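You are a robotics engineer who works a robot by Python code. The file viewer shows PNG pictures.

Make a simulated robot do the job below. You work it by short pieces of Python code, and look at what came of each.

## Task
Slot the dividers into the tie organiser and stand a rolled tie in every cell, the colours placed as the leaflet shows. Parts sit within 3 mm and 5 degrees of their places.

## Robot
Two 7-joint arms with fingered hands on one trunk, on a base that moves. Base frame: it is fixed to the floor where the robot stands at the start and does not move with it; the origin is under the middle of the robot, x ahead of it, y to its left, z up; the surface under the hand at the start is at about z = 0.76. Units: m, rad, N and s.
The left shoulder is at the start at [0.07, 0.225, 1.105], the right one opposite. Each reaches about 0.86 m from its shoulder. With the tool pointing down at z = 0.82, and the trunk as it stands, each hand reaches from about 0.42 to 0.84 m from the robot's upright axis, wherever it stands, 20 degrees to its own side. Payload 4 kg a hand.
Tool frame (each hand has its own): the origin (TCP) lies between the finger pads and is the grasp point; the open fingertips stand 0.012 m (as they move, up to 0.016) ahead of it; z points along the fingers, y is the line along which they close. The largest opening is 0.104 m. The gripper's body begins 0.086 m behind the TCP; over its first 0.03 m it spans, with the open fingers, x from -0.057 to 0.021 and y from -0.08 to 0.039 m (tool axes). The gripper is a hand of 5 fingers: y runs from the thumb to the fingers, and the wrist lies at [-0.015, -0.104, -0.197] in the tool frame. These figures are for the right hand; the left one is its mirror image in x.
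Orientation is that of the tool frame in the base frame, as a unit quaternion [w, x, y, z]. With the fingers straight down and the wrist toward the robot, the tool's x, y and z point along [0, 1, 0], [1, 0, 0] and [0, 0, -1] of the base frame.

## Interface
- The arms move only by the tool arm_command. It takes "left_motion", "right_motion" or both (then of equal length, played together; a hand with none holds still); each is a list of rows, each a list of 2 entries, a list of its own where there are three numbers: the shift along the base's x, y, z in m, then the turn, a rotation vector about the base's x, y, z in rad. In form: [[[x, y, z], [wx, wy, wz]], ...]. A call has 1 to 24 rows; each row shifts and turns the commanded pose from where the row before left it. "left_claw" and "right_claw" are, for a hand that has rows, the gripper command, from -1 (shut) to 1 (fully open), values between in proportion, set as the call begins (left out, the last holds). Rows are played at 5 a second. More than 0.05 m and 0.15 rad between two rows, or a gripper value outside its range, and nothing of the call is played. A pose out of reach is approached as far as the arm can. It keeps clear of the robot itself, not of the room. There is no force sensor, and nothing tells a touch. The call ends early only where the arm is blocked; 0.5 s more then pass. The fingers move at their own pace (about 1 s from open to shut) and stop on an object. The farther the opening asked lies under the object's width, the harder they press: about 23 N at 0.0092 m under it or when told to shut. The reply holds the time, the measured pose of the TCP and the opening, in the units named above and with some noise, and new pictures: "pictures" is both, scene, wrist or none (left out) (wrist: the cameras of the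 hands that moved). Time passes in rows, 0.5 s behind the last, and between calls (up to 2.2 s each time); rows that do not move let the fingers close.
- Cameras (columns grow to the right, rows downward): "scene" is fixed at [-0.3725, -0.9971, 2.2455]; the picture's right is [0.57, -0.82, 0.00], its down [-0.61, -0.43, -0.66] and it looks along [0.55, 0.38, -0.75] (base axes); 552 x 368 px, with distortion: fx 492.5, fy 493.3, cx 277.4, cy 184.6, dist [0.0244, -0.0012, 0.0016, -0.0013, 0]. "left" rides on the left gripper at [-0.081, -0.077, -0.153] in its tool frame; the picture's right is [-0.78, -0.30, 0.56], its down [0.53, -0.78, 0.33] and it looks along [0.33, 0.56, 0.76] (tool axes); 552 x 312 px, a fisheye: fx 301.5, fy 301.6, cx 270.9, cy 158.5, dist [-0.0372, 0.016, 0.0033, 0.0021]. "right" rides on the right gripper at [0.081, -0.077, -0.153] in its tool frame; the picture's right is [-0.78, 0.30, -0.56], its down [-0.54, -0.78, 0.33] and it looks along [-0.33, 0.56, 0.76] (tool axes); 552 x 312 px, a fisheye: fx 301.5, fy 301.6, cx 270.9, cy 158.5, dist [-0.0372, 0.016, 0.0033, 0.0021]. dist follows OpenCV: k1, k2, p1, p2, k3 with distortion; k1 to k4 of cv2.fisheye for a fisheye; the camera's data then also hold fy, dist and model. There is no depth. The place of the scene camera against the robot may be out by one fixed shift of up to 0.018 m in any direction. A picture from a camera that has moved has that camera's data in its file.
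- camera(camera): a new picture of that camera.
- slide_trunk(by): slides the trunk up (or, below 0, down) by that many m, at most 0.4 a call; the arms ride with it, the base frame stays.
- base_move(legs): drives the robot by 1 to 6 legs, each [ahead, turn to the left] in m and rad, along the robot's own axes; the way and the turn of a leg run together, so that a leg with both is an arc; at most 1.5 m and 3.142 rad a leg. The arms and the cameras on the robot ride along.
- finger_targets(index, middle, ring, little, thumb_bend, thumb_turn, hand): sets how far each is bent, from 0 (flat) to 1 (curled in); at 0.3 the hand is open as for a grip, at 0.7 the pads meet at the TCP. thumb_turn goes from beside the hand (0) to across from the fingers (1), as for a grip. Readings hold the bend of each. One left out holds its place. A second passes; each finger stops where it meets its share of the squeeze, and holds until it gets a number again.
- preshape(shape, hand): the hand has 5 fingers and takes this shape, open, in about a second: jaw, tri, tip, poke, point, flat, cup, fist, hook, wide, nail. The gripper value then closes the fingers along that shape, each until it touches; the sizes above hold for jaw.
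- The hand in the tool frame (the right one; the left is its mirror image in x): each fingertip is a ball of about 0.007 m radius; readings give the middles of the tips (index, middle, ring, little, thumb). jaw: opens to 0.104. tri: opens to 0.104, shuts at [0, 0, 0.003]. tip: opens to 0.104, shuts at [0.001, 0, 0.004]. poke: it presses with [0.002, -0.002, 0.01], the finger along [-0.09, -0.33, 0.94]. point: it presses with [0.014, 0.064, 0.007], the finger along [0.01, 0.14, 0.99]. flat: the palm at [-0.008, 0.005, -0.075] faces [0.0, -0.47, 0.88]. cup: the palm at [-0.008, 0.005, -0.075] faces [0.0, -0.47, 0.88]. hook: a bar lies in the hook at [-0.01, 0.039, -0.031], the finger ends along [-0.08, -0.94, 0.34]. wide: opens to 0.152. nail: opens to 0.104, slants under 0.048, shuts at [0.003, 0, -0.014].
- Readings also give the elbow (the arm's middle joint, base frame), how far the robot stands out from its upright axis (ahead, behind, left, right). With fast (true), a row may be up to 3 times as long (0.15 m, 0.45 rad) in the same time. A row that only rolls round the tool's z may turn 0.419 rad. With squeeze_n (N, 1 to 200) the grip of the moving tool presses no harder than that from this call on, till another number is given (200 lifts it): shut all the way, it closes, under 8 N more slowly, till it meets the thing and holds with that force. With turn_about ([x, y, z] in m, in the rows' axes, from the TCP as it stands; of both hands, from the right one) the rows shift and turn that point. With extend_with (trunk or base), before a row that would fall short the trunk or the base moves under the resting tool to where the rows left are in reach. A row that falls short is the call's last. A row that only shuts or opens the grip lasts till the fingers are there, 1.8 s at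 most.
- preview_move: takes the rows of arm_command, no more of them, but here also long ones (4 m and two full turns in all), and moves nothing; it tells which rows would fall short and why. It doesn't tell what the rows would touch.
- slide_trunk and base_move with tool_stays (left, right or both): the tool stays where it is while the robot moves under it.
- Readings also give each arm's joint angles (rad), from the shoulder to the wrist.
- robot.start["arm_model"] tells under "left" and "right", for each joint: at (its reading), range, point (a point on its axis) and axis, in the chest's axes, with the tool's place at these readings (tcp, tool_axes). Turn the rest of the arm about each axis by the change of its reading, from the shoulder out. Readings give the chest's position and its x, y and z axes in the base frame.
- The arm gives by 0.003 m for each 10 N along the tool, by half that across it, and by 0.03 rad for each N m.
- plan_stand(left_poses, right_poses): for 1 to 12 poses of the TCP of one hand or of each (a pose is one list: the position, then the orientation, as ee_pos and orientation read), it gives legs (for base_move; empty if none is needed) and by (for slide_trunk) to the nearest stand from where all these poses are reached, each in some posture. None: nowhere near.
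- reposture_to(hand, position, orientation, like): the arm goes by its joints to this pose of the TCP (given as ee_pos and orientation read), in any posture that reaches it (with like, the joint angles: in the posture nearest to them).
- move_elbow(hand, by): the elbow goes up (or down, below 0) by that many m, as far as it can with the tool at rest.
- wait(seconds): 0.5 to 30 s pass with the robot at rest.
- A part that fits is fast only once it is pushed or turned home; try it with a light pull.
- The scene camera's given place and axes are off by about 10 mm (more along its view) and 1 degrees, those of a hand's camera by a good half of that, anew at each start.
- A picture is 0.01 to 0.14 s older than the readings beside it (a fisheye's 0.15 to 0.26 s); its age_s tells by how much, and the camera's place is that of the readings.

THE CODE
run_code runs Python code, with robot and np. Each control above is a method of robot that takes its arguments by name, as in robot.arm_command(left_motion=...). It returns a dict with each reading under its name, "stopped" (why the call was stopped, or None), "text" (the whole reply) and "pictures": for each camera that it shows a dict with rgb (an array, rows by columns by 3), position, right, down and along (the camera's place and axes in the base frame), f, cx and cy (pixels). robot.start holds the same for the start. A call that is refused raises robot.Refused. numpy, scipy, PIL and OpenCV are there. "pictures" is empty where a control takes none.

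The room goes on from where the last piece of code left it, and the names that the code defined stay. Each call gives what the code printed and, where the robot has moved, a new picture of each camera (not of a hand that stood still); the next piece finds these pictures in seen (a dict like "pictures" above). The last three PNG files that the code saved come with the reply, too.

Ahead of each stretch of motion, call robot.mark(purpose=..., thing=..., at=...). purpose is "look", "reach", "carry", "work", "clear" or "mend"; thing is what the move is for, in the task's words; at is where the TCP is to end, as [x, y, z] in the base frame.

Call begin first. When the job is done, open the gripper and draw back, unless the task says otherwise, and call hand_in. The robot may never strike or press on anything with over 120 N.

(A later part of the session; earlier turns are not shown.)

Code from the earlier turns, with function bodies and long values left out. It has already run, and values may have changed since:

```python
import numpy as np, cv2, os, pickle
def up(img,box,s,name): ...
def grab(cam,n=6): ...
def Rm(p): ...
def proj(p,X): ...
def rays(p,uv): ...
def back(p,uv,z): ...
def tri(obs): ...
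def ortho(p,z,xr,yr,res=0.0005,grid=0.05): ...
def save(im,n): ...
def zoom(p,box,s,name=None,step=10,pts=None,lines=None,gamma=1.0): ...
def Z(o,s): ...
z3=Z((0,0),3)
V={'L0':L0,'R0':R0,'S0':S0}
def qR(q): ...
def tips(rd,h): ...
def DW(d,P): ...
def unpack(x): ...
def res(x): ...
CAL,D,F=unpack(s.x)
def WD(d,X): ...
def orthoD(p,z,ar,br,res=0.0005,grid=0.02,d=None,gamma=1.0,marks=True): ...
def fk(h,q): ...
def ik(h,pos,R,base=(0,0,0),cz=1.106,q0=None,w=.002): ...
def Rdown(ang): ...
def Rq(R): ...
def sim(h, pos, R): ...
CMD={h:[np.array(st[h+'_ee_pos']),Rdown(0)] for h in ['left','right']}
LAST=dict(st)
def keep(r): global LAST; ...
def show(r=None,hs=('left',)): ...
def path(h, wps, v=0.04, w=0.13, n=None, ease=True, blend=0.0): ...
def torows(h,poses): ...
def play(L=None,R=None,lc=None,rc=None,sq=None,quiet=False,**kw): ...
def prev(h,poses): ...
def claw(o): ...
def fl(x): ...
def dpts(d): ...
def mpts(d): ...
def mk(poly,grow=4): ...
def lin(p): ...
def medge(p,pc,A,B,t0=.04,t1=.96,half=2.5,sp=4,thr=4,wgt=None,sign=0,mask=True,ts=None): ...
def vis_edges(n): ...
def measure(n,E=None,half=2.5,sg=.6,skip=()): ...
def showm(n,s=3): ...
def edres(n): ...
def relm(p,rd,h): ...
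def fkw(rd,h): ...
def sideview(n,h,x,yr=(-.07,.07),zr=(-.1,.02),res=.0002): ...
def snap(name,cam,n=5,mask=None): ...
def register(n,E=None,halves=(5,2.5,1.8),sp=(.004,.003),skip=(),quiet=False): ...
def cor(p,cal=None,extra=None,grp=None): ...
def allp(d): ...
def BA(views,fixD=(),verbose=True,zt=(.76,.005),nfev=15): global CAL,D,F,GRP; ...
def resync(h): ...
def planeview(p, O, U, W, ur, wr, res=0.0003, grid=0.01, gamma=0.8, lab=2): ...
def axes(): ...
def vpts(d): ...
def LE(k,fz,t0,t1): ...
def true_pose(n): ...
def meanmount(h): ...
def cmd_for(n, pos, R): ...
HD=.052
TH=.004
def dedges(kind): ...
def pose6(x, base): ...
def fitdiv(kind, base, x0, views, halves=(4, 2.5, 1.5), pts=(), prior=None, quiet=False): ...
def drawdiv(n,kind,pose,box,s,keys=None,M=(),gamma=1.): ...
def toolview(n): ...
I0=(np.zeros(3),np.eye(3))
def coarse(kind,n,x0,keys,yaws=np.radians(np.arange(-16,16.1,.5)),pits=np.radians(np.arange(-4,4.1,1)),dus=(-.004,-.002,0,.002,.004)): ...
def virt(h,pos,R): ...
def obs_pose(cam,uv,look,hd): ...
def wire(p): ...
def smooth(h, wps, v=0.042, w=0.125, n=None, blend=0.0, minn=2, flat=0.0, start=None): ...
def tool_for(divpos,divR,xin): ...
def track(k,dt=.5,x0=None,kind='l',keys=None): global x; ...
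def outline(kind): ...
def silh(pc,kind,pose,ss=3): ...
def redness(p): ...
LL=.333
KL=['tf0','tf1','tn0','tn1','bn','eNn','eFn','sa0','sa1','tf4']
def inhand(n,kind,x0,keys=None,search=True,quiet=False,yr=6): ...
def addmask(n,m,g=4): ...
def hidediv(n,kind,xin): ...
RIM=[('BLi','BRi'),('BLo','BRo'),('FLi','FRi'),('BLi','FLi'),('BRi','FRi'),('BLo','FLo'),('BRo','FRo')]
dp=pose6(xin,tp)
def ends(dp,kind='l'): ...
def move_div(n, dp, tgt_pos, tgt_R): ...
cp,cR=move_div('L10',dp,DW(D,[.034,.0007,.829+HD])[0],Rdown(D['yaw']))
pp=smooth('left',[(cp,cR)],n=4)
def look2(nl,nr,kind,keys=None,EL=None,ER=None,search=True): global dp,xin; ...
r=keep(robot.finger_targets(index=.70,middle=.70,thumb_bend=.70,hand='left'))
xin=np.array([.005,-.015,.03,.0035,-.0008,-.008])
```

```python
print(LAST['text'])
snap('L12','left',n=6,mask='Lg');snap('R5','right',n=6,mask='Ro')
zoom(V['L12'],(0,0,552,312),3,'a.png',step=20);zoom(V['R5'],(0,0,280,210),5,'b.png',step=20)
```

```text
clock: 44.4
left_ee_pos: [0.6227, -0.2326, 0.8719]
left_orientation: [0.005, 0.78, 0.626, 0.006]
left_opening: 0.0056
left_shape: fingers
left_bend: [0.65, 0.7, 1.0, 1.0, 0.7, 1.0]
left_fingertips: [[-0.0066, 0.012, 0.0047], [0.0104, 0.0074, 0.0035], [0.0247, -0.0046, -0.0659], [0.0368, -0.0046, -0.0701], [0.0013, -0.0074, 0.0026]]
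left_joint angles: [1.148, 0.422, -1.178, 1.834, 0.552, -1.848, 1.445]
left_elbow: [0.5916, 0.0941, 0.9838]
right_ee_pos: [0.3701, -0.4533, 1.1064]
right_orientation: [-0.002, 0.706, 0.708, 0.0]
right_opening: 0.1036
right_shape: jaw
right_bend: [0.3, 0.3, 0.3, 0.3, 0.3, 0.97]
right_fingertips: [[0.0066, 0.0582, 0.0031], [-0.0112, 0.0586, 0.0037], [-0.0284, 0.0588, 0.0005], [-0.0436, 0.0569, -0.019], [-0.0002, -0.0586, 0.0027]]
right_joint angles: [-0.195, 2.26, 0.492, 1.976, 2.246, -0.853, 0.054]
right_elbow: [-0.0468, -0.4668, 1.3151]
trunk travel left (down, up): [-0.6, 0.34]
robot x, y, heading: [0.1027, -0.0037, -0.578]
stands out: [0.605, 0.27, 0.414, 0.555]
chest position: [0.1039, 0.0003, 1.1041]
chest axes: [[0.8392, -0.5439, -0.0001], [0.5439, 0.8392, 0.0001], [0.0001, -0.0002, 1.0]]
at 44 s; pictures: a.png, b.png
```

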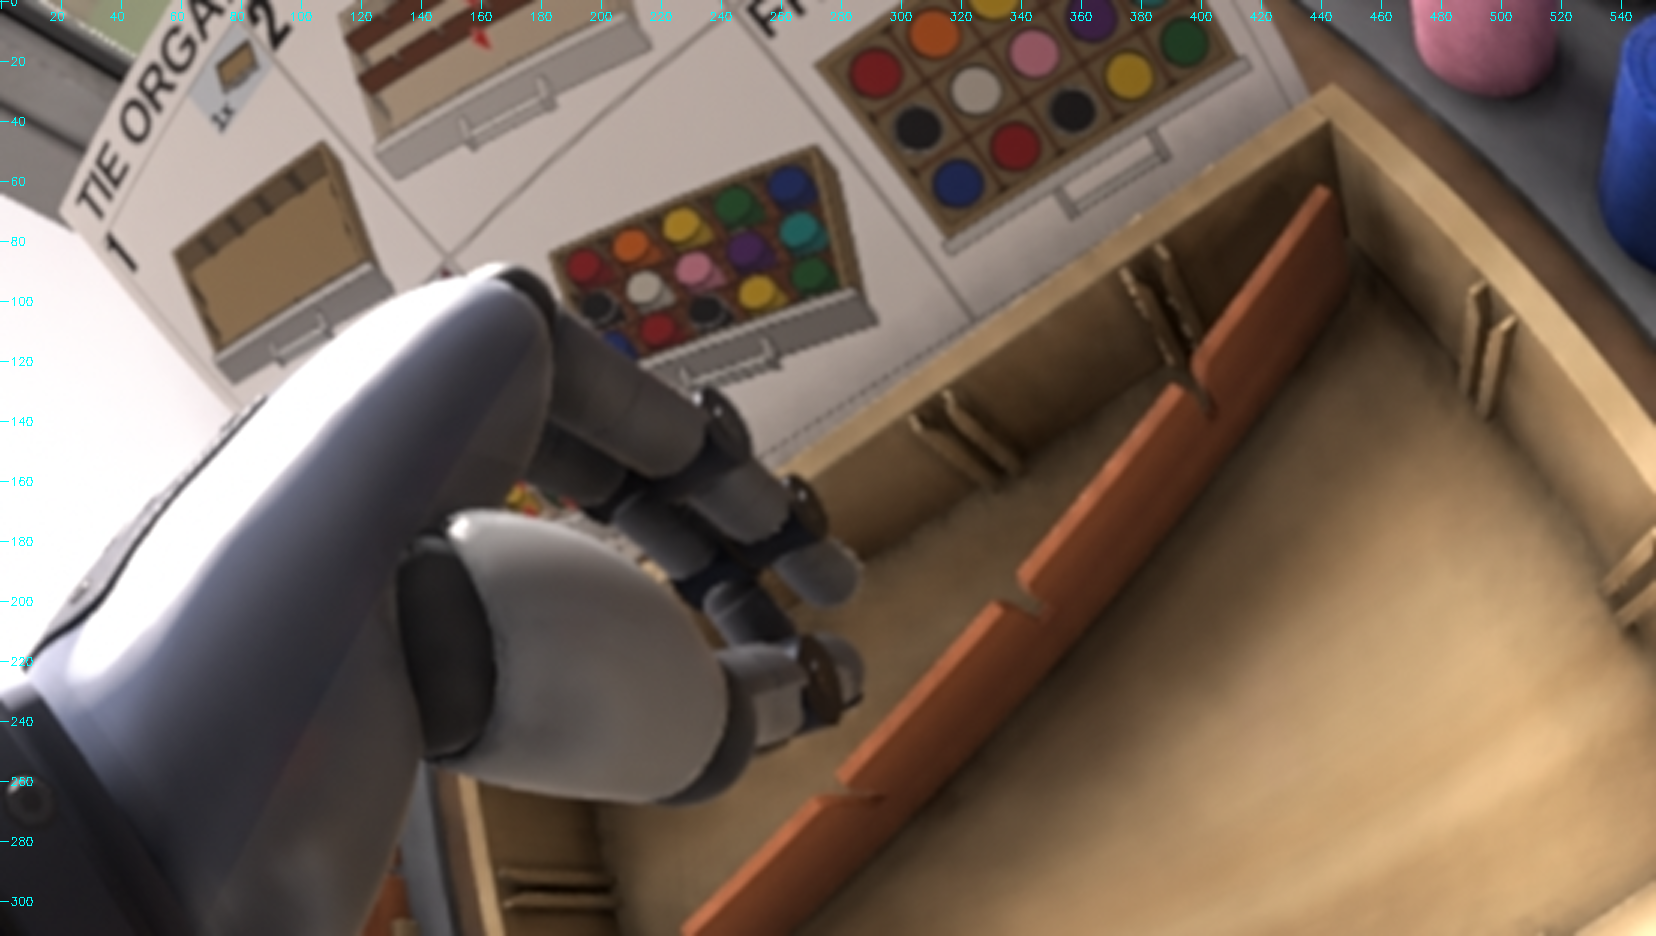

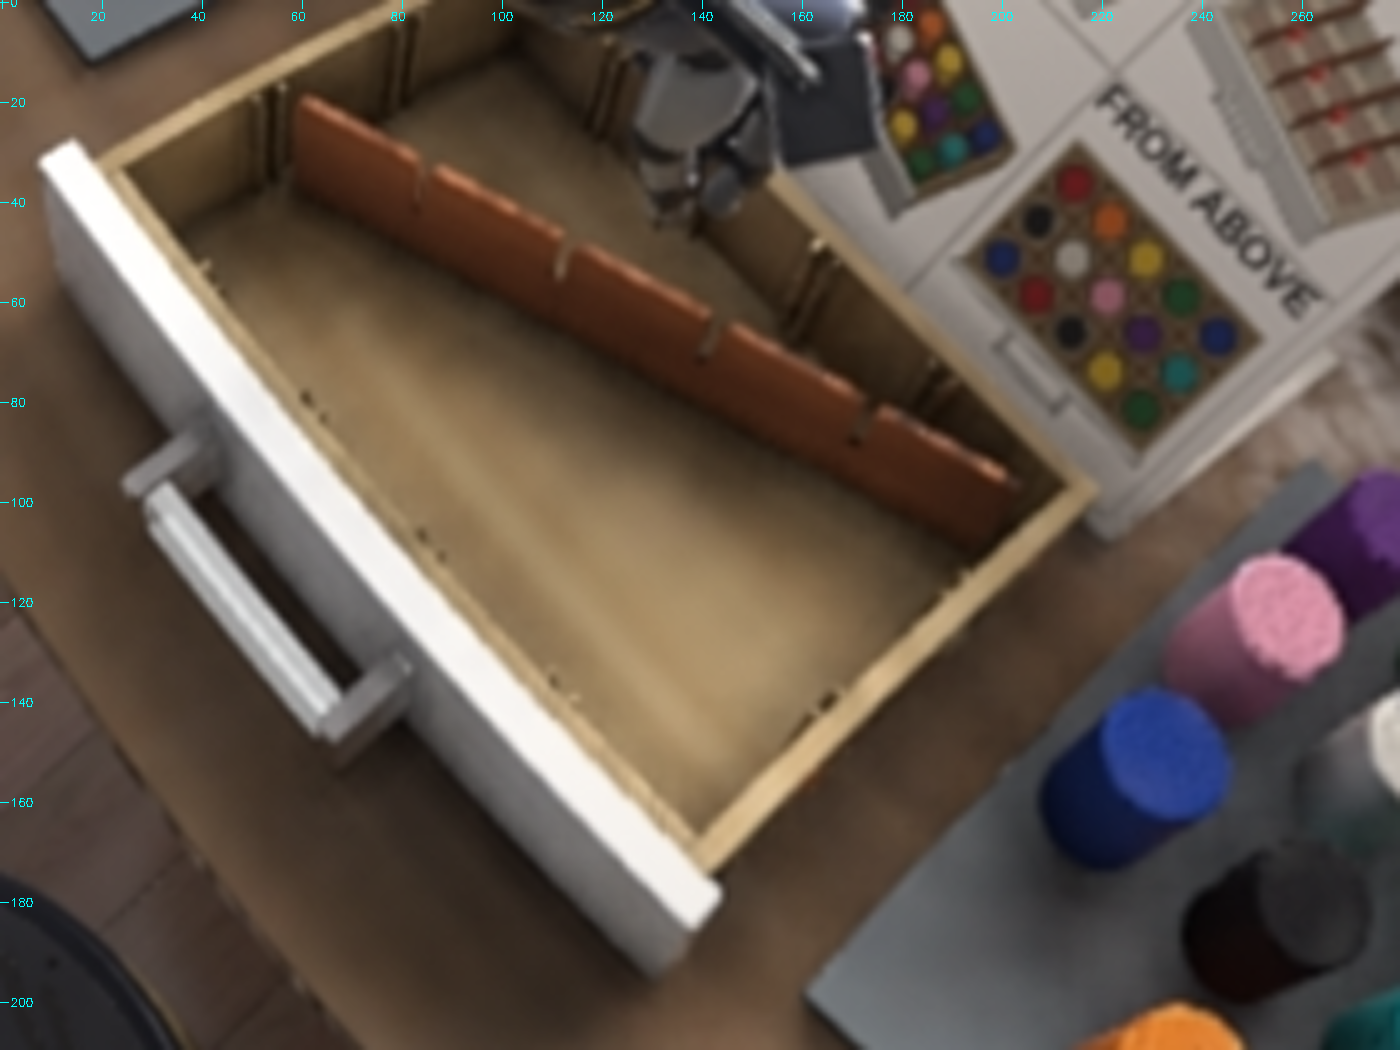

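```python
V['L12']['ex']=V['L11']['ex'].copy();V['R5']['ex']=V['R4']['ex'].copy()
V['R5']['mask']=V['R5']['mask'].copy();V['R5']['mask'][:48,100:180]=True
register('L12',E=[('BLi','BRi',.5,.97),('BLo','BRo',.5,.97),('BRi','FRi'),('BRo','FRo'),('BLi','FLi',.25,.45),('BLo','FLo',.25,.45)],sp=(.003,.002))
register('R5',E=RIM+[('PLf','PRf'),('PLb','PRb')],sp=(.003,.002))
zr5=Z((0,0),5)
b0=(DW(D,[.025,0,.819])[0],Rdown(D['yaw']+.35))
pts=[('L12',(-LL/2,0,0),z3(1324,187)),('R5',(-LL/2,0,0),zr5(1016,484)),('R5',(LL/2,0,0),zr5(302,97)),('L12',(-.102,-TH/2,.0265),z3(1212,415)),('L12',(-.034,-TH/2,.0265),z3(1047,618)),('L12',(.034,-TH/2,.0265),z3(885,798)),('R5',(.034,-TH/2,.0265),zr5(560,279))]
pr=lambda x:x/[.3,.02,.5,.03,.03,.01]
xx,M=fitdiv('l',b0,np.zeros(6),{},halves=(0,),pts=pts,prior=pr)
xx,M=fitdiv('l',b0,xx,{'L12':['tf0','tf1','tf2','tf3','tn0','tn1','tn2','tn3','bn','sa0','sa1'],'R5':['bn','tf0','tf1','tf2','tf3','tf4','eFn']},halves=(2,1.5),pts=pts,prior=pr)
dp=pose6(xx,b0);ends(dp)
save(drawdiv('L12','l',dp,(200,30,500,312),4,M=M),'a.png');save(drawdiv('R5','l',dp,(40,0,230,130),7,M=M,keys=['bn','tf0','tf1','tf2','tf3','tf4','eFn','eNn']),'b.png')
```

```text
L12 ex [-1.1 -1.3 -1.5 -0.   1.4 -0.4] sd [2.3 2.8 1.9 0.4 0.5 0.3]
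L12 [('BLi-BRi', 48, 0.19), ('BLo-BRo', 25, -0.22), ('BRi-FRi', 40, 0.05), ('BRo-FRo', 39, -0.05), ('BLi-FLi', 6, 0.01), ('BLo-FLo', 7, -0.03)]
R5 ex [-1.7 -1.3  2.   1.   1.   0.1] sd [1.8 2.3 1.4 0.7 0.7 1. ]
R5 [('BLi-BRi', 14, 0.16), ('BLo-BRo', 12, -0.38), ('FLi-FRi', 39, -0.03), ('BLi-FLi', 13, 0.02), ('BRi-FRi', 23, -0.08), ('BLo-FLo', 13, -0.08), ('BRo-FRo', 24, 0.13), ('PLf-PRf', 46, 0.2), ('PLb-PRb', 46, -0.15)]
fit deg [-0.01 -0.3   0.71] mm [-0.2  8.4  0.9] sd [2.27 0.73 0.56 0.77 1.31 1.37]
[]
fit deg [-0.66 -0.79  0.69] mm [-0.3  7.  -0.3] sd [0.18 0.4  0.19 0.4  0.34 0.7 ]
[('L12', 'tf0', 22, -0.06), ('L12', 'tf1', 25, -0.07), ('L12', 'tf2', 24, -0.08), ('L12', 'tf3', 18, -0.18), ('L12', 'tn0', 22, 0.2), ('L12', 'tn1', 26, 0.1), ('L12', 'tn2', 24, 0.09), ('L12', 'tn3', 16, 0.09), ('L12', 'bn', 68, -0.12), ('L12', 'sa0', 2, 0.13), ('R5', 'bn', 45, 1.08), ('R5', 'tf0', 9, -0.32), ('R5', 'tf1', 9, -0.52), ('R5', 'tf3', 4, 1.49), ('R5', 'tf4', 8, -0.88), ('R5', 'eFn', 4, -0.3)]
bottom N,F [[87.7, -155.4, 769.6], [-22.7, 158.7, 765.0]] top [[86.9, -154.9, 821.6], [-23.5, 159.2, 817.0]]
at 44 s; pictures: a.png, b.png
```

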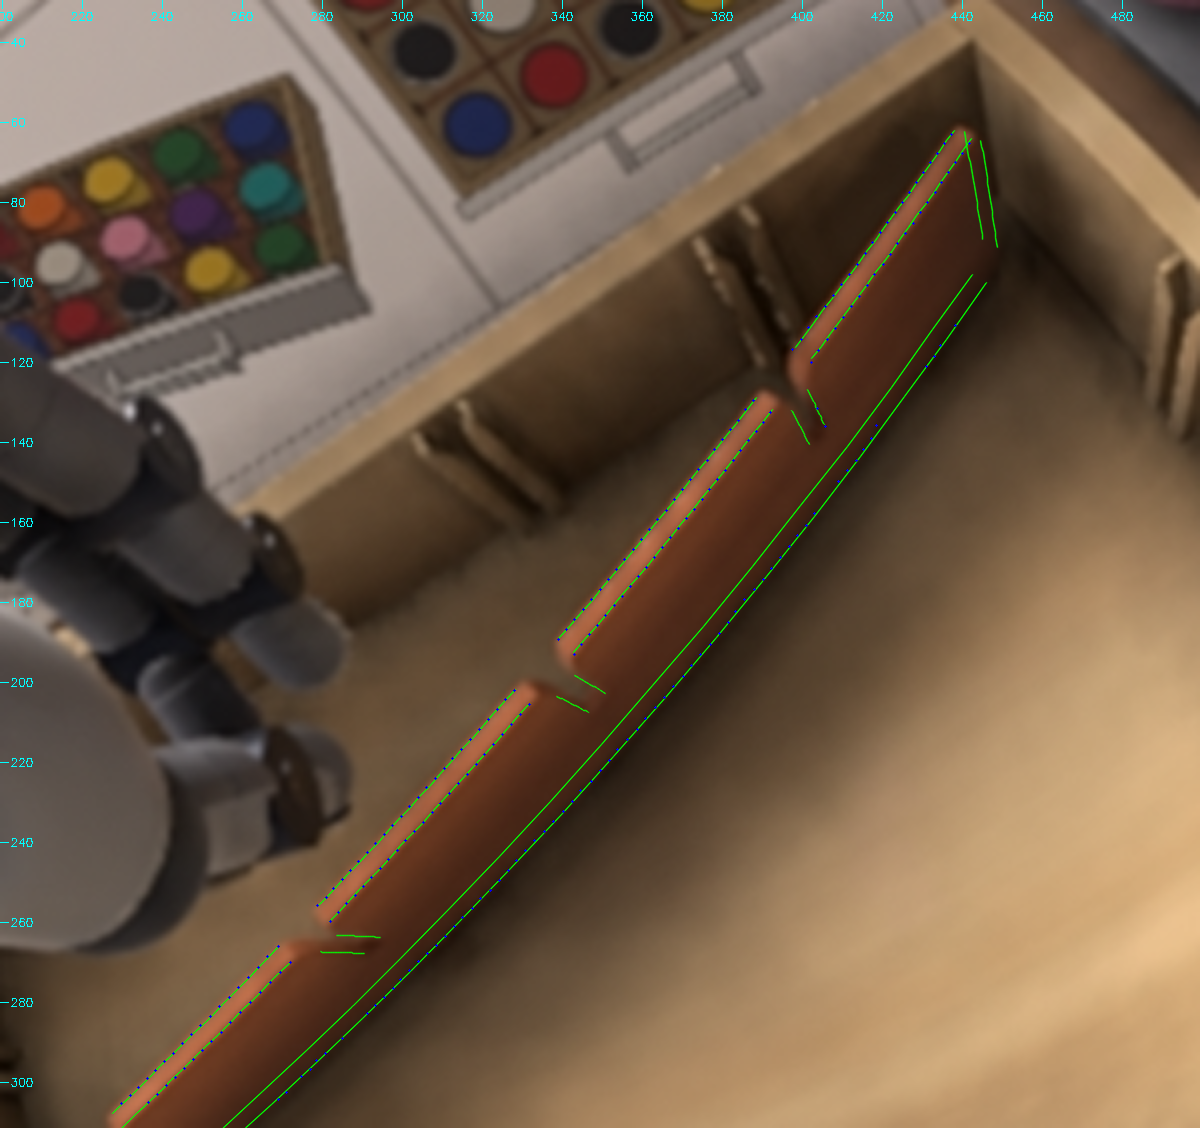

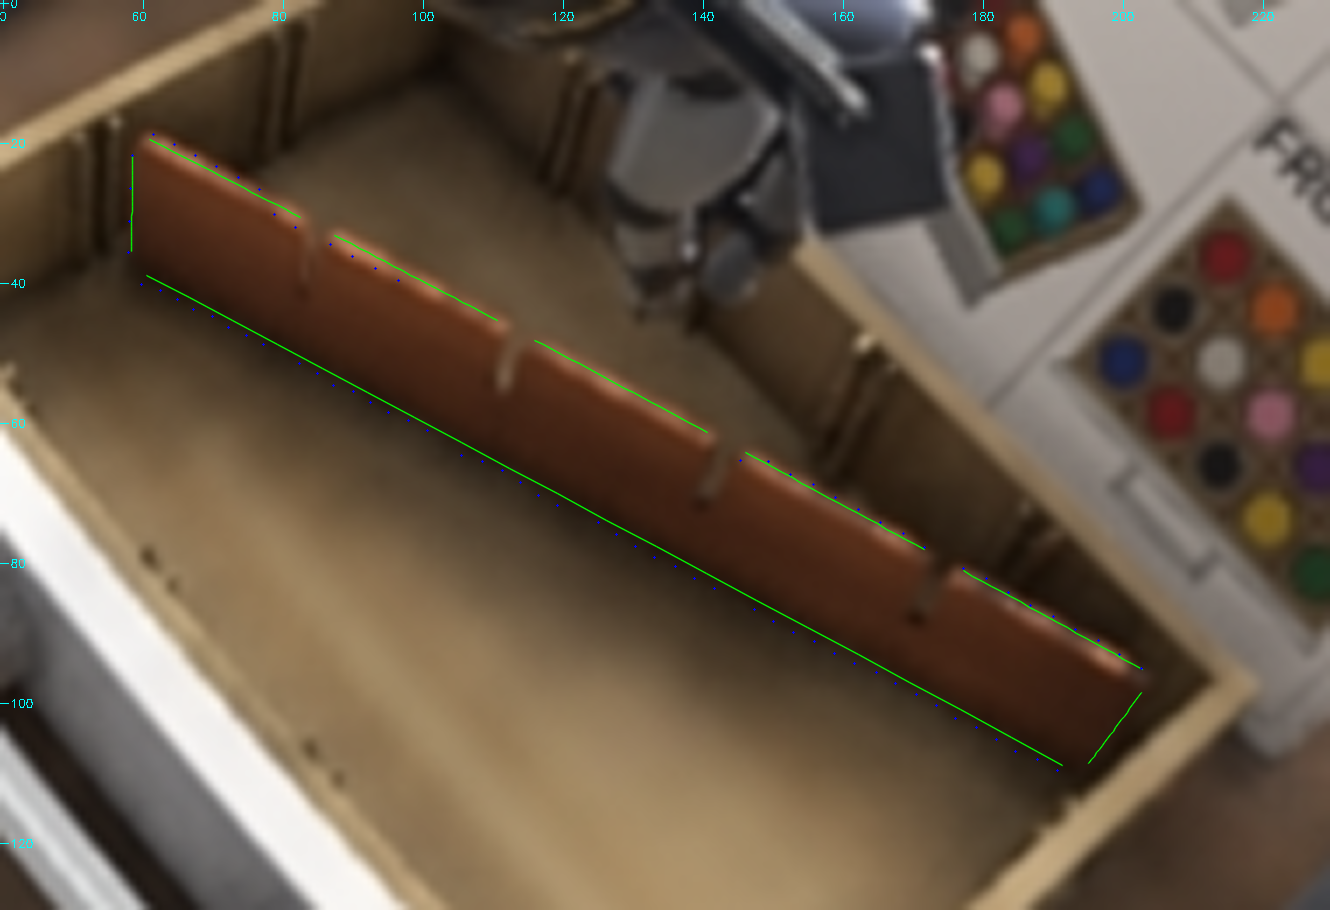

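```python
pr=lambda x:x/[.004,.002,.5,.03,.03,.002]
xx,M=fitdiv('l',b0,xx,{'L12':['tf0','tf1','tf2','tf3','tn0','tn1','tn2','tn3','bn','sa0','sa1']},halves=(1.5,),pts=pts,prior=pr)
dp=pose6(xx,b0);ends(dp)
hd_=np.arctan2(dp[1][1,1],dp[1][0,1]);g=dp[0]+[0,0,-.009]+.001*dp[1][:,0];Rg=Rdown(hd_)
cp,cR=cmd_for('L12',g,Rg)
robot.mark(purpose='mend',thing='long divider',at=fl(g))
r=keep(robot.preshape(shape='tip',hand='left'));print(r['left_fingertips'],r['left_bend'])
pp=smooth('left',[(cp+[0,0,.035],cR),(cp,cR)],n=9,blend=.3)
print([WD(D,p)[0].round(4).tolist() for p,R in pp])
r=play(L=pp,lc=claw(.018),sq=10);print(r['left_fingertips'],r['left_bend'])
snap('L13','left',mask='Lg');snap('R6','right',mask='Ro')
zoom(V['L13'],(0,0,552,312),3,'a.png',step=20);zoom(V['R6'],(40,0,230,130),7,'b.png',step=20)
```

```text
fit deg [-0.47  0.    0.34] mm [-1.1  7.5  0.6] sd [0.15 0.11 0.06 0.28 0.39 0.81]
[('L12', 'tf0', 22, -0.18), ('L12', 'tf1', 25, -0.13), ('L12', 'tf2', 24, -0.09), ('L12', 'tf3', 18, -0.1), ('L12', 'tn0', 22, 0.2), ('L12', 'tn1', 26, 0.12), ('L12', 'tn2', 24, 0.14), ('L12', 'tn3', 16, 0.15), ('L12', 'bn', 64, -0.18), ('L12', 'sa0', 3, 0.12)]
bottom N,F [[88.9, -155.0, 766.4], [-23.4, 158.4, 766.4]] top [[88.5, -155.2, 818.4], [-23.8, 158.3, 818.4]]
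[[-0.001, 0.0577, 0.0031], [0.0079, -0.0033, -0.0457], [0.025, -0.0068, -0.0584], [0.0363, -0.0081, -0.0631], [0.0002, -0.0565, 0.0024]] [0.31, 0.92, 0.97, 0.97, 0.35, 0.98]
[[0.0349, -0.0052, 0.8703], [0.0346, -0.0046, 0.8672], [0.0341, -0.0036, 0.8625], [0.0335, -0.0024, 0.8567], [0.0329, -0.0012, 0.8505], [0.0324, -0.0001, 0.8428], [0.0323, 0.0001, 0.8266], [0.0323, 0.0001, 0.8136], [0.0323, 0.0001, 0.8091]]
left D [0.0324 0.0005 0.8083] err mm [ 0.2  0.3 -0.8] rot mrad [-1. -0. -2.] open 0.0168 q [ 1.04  0.34 -1.21  1.7   0.44 -1.95  1.73] stopped None t 47.8
[[-0.0008, 0.0159, 0.0038], [0.0096, -0.0048, -0.0483], [0.0249, -0.007, -0.0563], [0.037, -0.0074, -0.0619], [-0.0001, -0.0165, 0.003]] [0.64, 0.93, 0.95, 0.96, 0.64, 1.0]
at 48 s; pictures: scene, left, a.png, b.png
```

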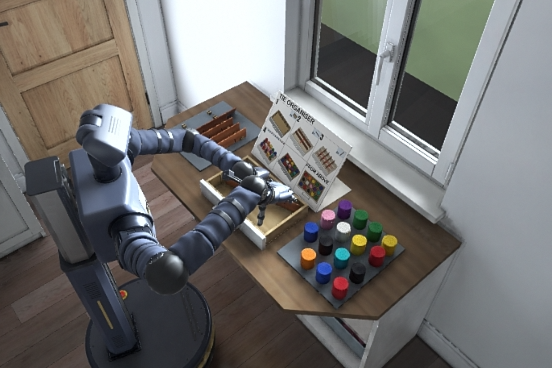

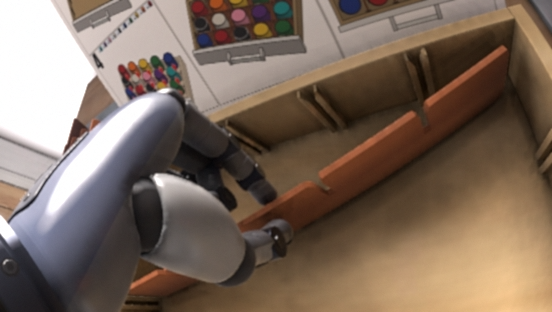

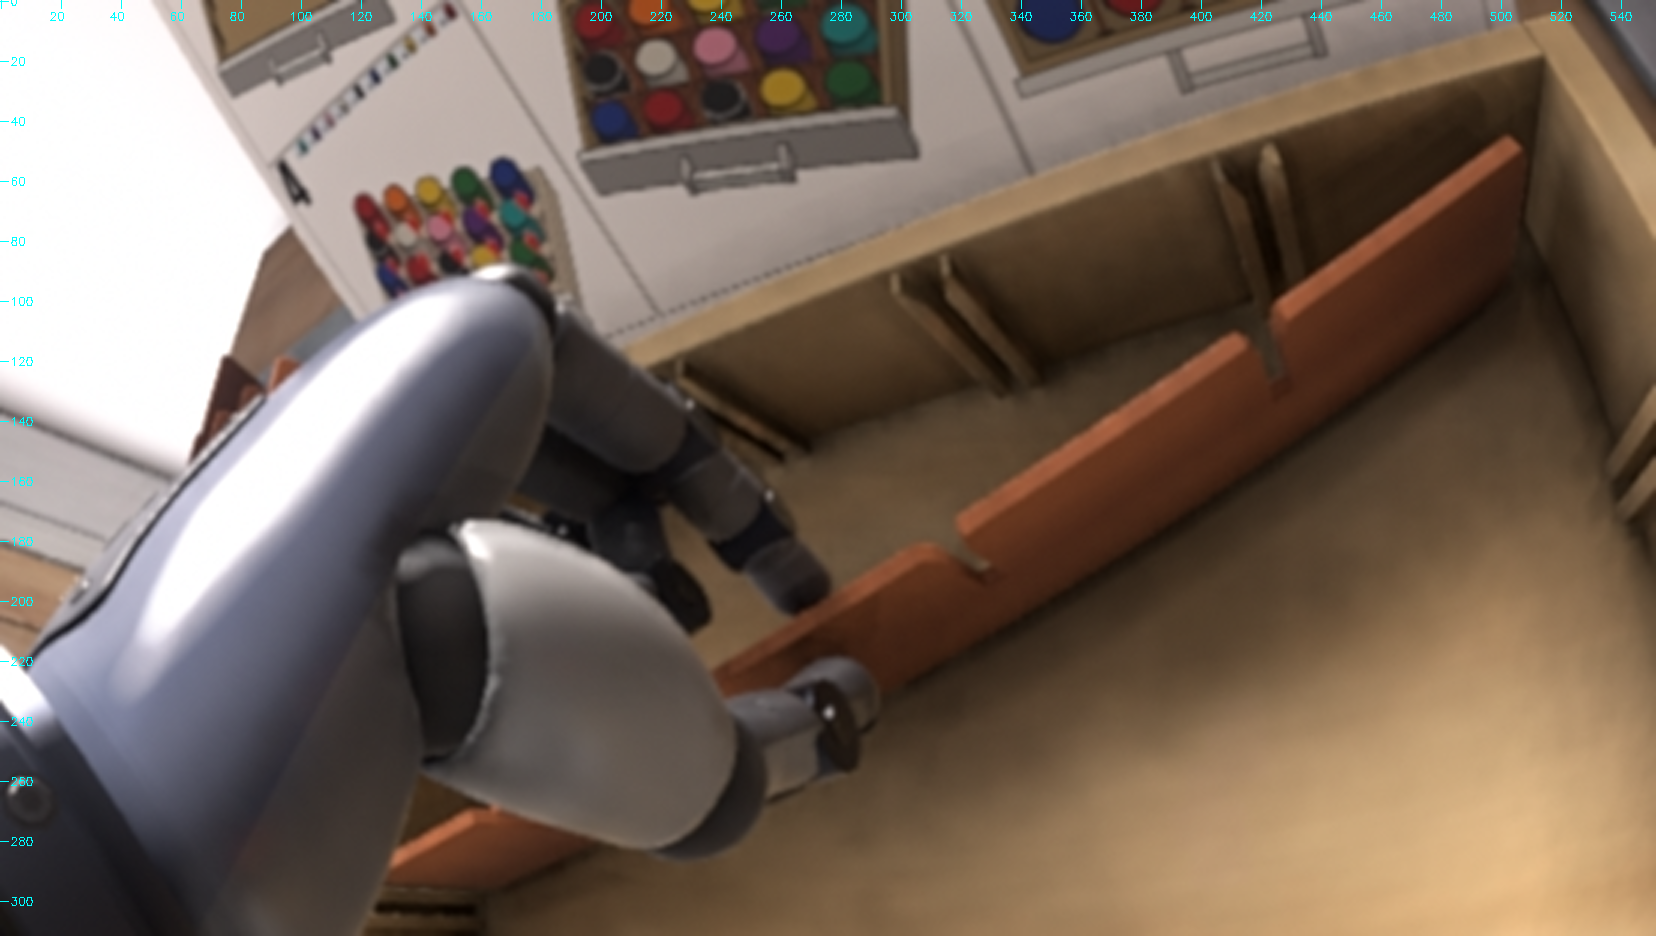

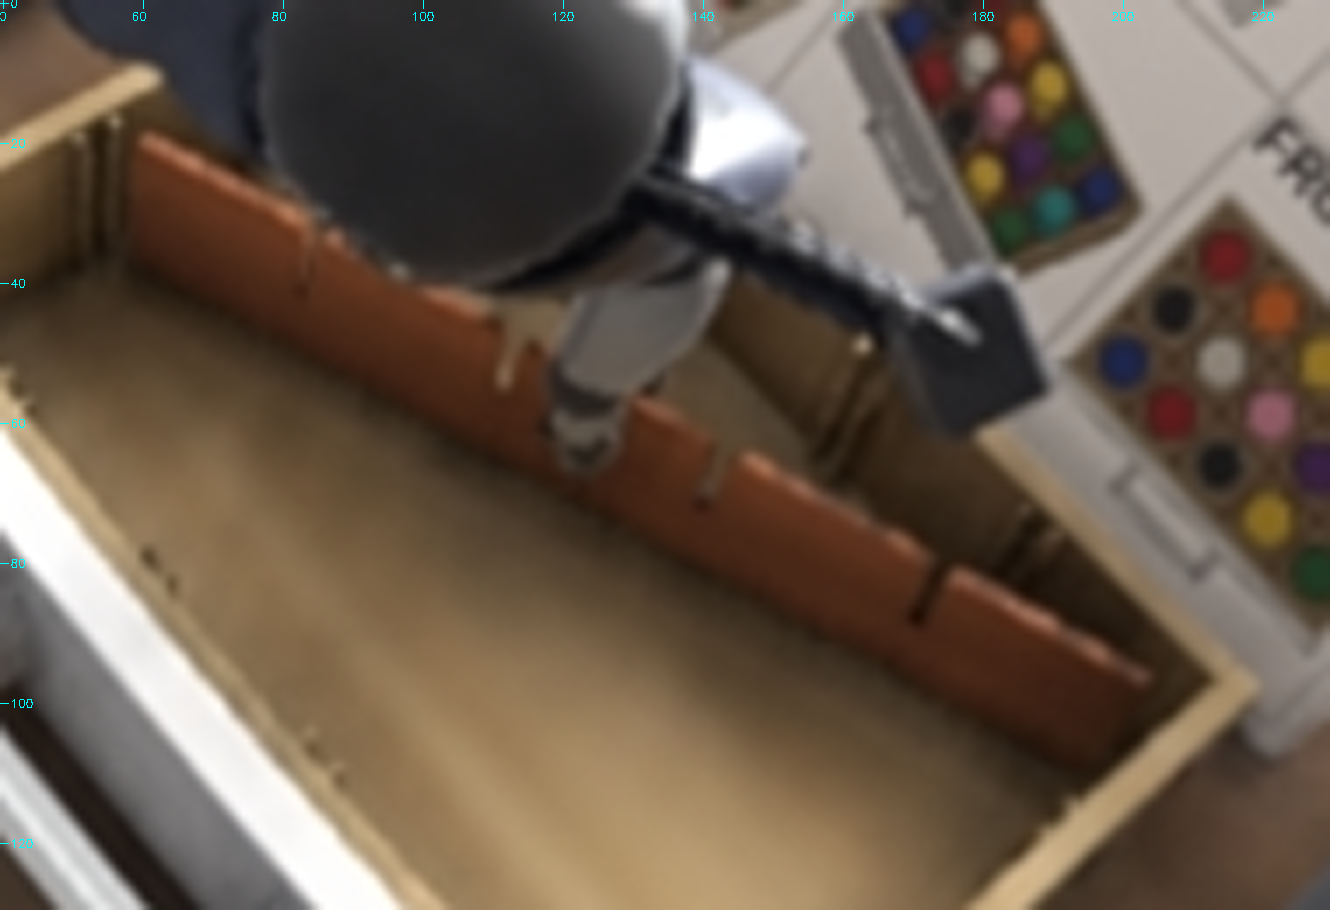

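```python
xin=np.array([0,0,0,0,0,-.009]);xin,M=inhand('L13','l',xin,yr=2)
cp,cR=CMD['left']
r=play(L=[(cp,cR)],lc=-1,sq=10);print(r['left_fingertips'],r['left_bend'])
snap('L14','left',mask='Lg');xin,M=inhand('L14','l',xin,yr=5)
r=play(L=smooth('left',[(cp+[0,0,.015],cR)],n=3));print(r['left_fingertips'],r['left_bend'],r['left_elbow'])
snap('L15','left',mask='Lg');xin,M=inhand('L15','l',xin,yr=8)
track(3)
```

```text
fit deg [-1.7  -0.84  0.39] mm [ 0.7 -2.  -9.1] sd [0.15 0.16 0.07 0.25 0.17 0.35]
[('L13t', 'tf0', 31, -0.01), ('L13t', 'tf1', 36, 0.1), ('L13t', 'tn0', 30, -0.0), ('L13t', 'tn1', 36, -0.09), ('L13t', 'bn', 78, 0.03), ('L13t', 'eNn', 9, 0.07), ('L13t', 'eFn', 6, 0.02), ('L13t', 'sa1', 2, -0.6), ('L13t', 'tf4', 4, -0.16)]
left D [0.0326 0.0005 0.8087] err mm [ 0.4  0.3 -0.4] rot mrad [-2.  1. -2.] open 0.0002 q [ 1.04  0.34 -1.21  1.7   0.44 -1.95  1.73] stopped None t 48.9
[[-0.0017, 0.007, 0.0046], [0.0093, -0.0039, -0.0484], [0.0247, -0.0069, -0.0571], [0.0365, -0.0082, -0.0636], [0.0004, -0.0083, 0.0029]] [0.69, 0.94, 0.96, 0.97, 0.7, 1.0]
fit deg [-0.85 -0.73  0.32] mm [  1.7  -0.9 -12.5] sd [0.16 0.16 0.07 0.18 0.19 0.38]
[('L14t', 'tf0', 31, 0.02), ('L14t', 'tf1', 36, 0.05), ('L14t', 'tn0', 32, 0.04), ('L14t', 'tn1', 36, -0.09), ('L14t', 'bn', 86, -0.02), ('L14t', 'eNn', 9, 0.02), ('L14t', 'eFn', 4, -0.52), ('L14t', 'sa1', 3, -0.05), ('L14t', 'tf4', 2, -0.27)]
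left D [ 0.0323 -0.0011  0.8236] err mm [-0.2 -1.2 -0.5] rot mrad [-2.  1. -2.] open 0.0002 q [ 1.06  0.33 -1.19  1.72  0.45 -1.98  1.72] stopped None t 50.0
[[-0.0011, 0.0061, 0.0041], [0.0096, -0.0046, -0.0574], [0.0249, -0.0055, -0.0633], [0.038, -0.0059, -0.0691], [0.0004, -0.0083, 0.0029]] [0.68, 1.0, 1.0, 1.0, 0.7, 1.0] [0.5738, 0.0736, 0.955]
fit deg [4.67 0.2  8.69] mm [  1.4   0.8 -13.5] sd [0.14 0.13 0.05 0.11 0.13 0.32]
[('L15t', 'tf0', 33, 0.1), ('L15t', 'tf1', 36, 0.0), ('L15t', 'tn0', 34, 0.0), ('L15t', 'tn1', 37, 0.0), ('L15t', 'bn', 78, -0.09), ('L15t', 'eNn', 14, 0.1), ('L15t', 'eFn', 3, 0.0), ('L15t', 'sa0', 4, -0.08), ('L15t', 'sa1', 4, 0.08)]
50.5 [ 4.67 -0.15  8.4 ] [  1.5   0.8 -13.3] 239 [[-0.0026, 0.0055, 0.0049], [0.0081, -0.0031, -0.0576], [0.0004, -0.0083, 0.0029]]
51.0 [ 5.25 -1.74 13.14] [  0.3   1.2 -12.9] 226 [[-0.0026, 0.0055, 0.0049], [0.0081, -0.0031, -0.0576], [0.0002, -0.0067, 0.0029]]
51.5 [ 5.47 -1.41 11.92] [  0.1   1.1 -13.6] 228 [[-0.0026, 0.0055, 0.0049], [0.0081, -0.0031, -0.0576], [-0.0011, -0.007, 0.0026]]
at 52 s; pictures: scene, left
```

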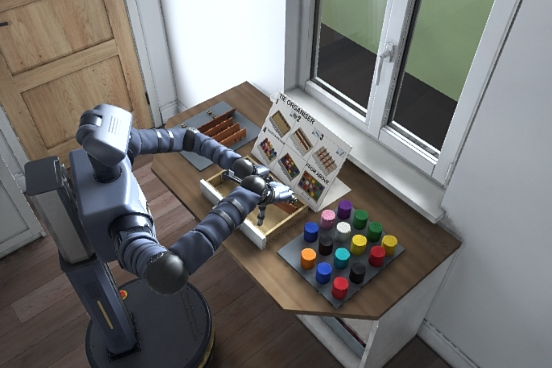

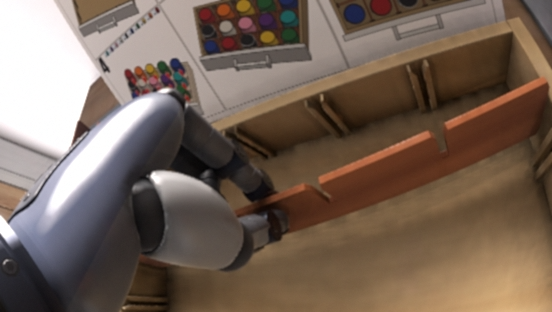

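```python
def track(k,dt=.5,kind='l',keys=None,yr=8):
    global xin
    for i in range(k):
        r=keep(robot.wait(seconds=dt))
        snap('Lw','left',n=2,mask='Lg');x,M=inhand('Lw',kind,xin,keys=keys,quiet=True,yr=yr);cnt=sum(len(m[3]) for m in M)
        print(r['clock'],np.degrees(x[:3]).round(2),(x[3:]*1000).round(1),cnt,np.array(r['left_fingertips'])[[0,4]].tolist(),r['left_bend'])
        if cnt<(180 if kind=='l' else 90): print('lost');break
        xin=x
track(3)
r=play(L=[tuple(CMD['left'])],sq=5);print(r['left_fingertips'],r['left_bend'])
track(6)
```

```text
52.0 [ 5.45 -1.45 11.93] [  0.1   1.1 -13.6] 229 [[-0.0026, 0.0055, 0.0049], [-0.0011, -0.007, 0.0026]] [0.69, 1.0, 1.0, 1.0, 0.7, 1.0]
52.6 [ 5.45 -1.38 11.91] [  0.2   1.1 -13.7] 227 [[-0.0026, 0.0055, 0.0049], [-0.0018, -0.0086, 0.0032]] [0.69, 1.0, 1.0, 1.0, 0.7, 1.0]
53.1 [ 5.49 -1.68  6.64] [  0.2   0.7 -13.5] 234 [[-0.0026, 0.0055, 0.0049], [-0.0018, -0.0086, 0.0032]] [0.69, 1.0, 1.0, 1.0, 0.7, 1.0]
left D [ 0.0324 -0.0011  0.8236] err mm [-0.1 -1.3 -0.5] rot mrad [-2.  1. -2.] open 0.0002 q [ 1.06  0.33 -1.19  1.72  0.45 -1.98  1.72] stopped None t 53.7
[[-0.0006, 0.0057, 0.0055], [0.0081, -0.0031, -0.0576], [0.0247, -0.0044, -0.0649], [0.0373, -0.0043, -0.0697], [-0.0018, -0.0086, 0.0032]] [0.66, 1.0, 1.0, 1.0, 0.7, 1.0]
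54.2 [ 2.05 -3.53 -1.16] [-1.3 -1.  -8.6] 201 [[-0.0017, 0.0038, 0.0036], [-0.0022, -0.01, 0.004]] [0.68, 1.0, 1.0, 1.0, 0.7, 1.0]
54.7 [ 1.91 -3.92 -0.45] [-1.8 -1.1 -8.8] 202 [[-0.0017, 0.0038, 0.0036], [-0.0022, -0.01, 0.004]] [0.68, 1.0, 1.0, 1.0, 0.7, 1.0]
55.2 [ 2.   -4.01 -0.35] [-1.5 -1.  -8.6] 205 [[-0.0017, 0.0038, 0.0036], [-0.0022, -0.01, 0.004]] [0.68, 1.0, 1.0, 1.0, 0.7, 1.0]
55.7 [ 2.11 -4.05 -0.33] [-1.7 -0.9 -8.4] 207 [[-0.0007, 0.0049, 0.0055], [-0.0015, -0.009, 0.0028]] [0.67, 1.0, 1.0, 1.0, 0.7, 1.0]
56.2 [ 2.12 -0.51 -0.91] [ -2.3  -1.6 -14.7] 229 [[-0.0012, 0.0058, 0.0054], [-0.0006, -0.0079, 0.0031]] [0.66, 1.0, 1.0, 1.0, 0.7, 1.0]
56.7 [ 1.68  0.49 -1.38] [ -3.1  -3.  -17.4] 237 [[-0.0012, 0.0058, 0.0054], [-0.0006, -0.0079, 0.0031]] [0.66, 1.0, 1.0, 1.0, 0.7, 1.0]
at 57 s; pictures: scene
```

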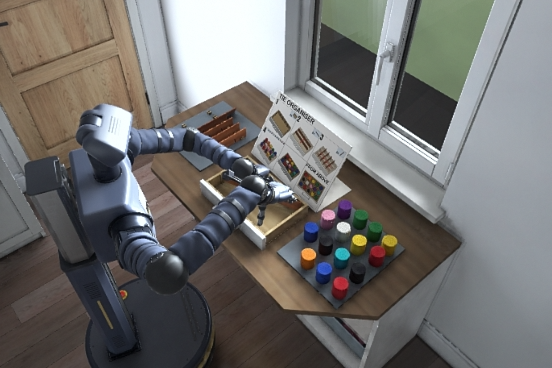

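```python
snap('L16','left',mask='Lg');snap('R7','right',mask='Ro')
x,M=inhand('L16','l',xin,yr=2)
save(drawdiv('L16t','l',pose6(x,I0),(110,10,552,312),3.6,KL+['tf2','tf4','tn4','eFn','sb1','sa3','sb3'],M),'a.png')
V['R7']['ex']=V['R5']['ex'].copy();V['L16']['ex']=V['L12']['ex'].copy()
dp=pose6(x,true_pose('L16'));ends(dp)
save(drawdiv('R7','l',dp,(40,0,230,130),7,keys=['bn','tf0','tf1','tf2','tf3','tf4','eFn','eNn']),'b.png')
```

```text
fit deg [ 1.66  0.48 -1.37] mm [ -3.   -3.  -17.4] sd [0.18 0.11 0.05 0.14 0.17 0.31]
[('L16t', 'tf0', 27, 0.19), ('L16t', 'tf1', 36, 0.19), ('L16t', 'tn0', 27, -0.1), ('L16t', 'tn1', 37, -0.2), ('L16t', 'bn', 84, -0.02), ('L16t', 'eNn', 13, 0.12), ('L16t', 'eFn', 6, -0.02), ('L16t', 'sa1', 4, -0.08), ('L16t', 'tf4', 2, -0.2)]
bottom N,F [[87.0, -158.3, 788.7], [-31.3, 153.0, 790.9]] top [[88.7, -158.0, 840.7], [-29.6, 153.2, 842.9]]
at 57 s; pictures: a.png, b.png
```

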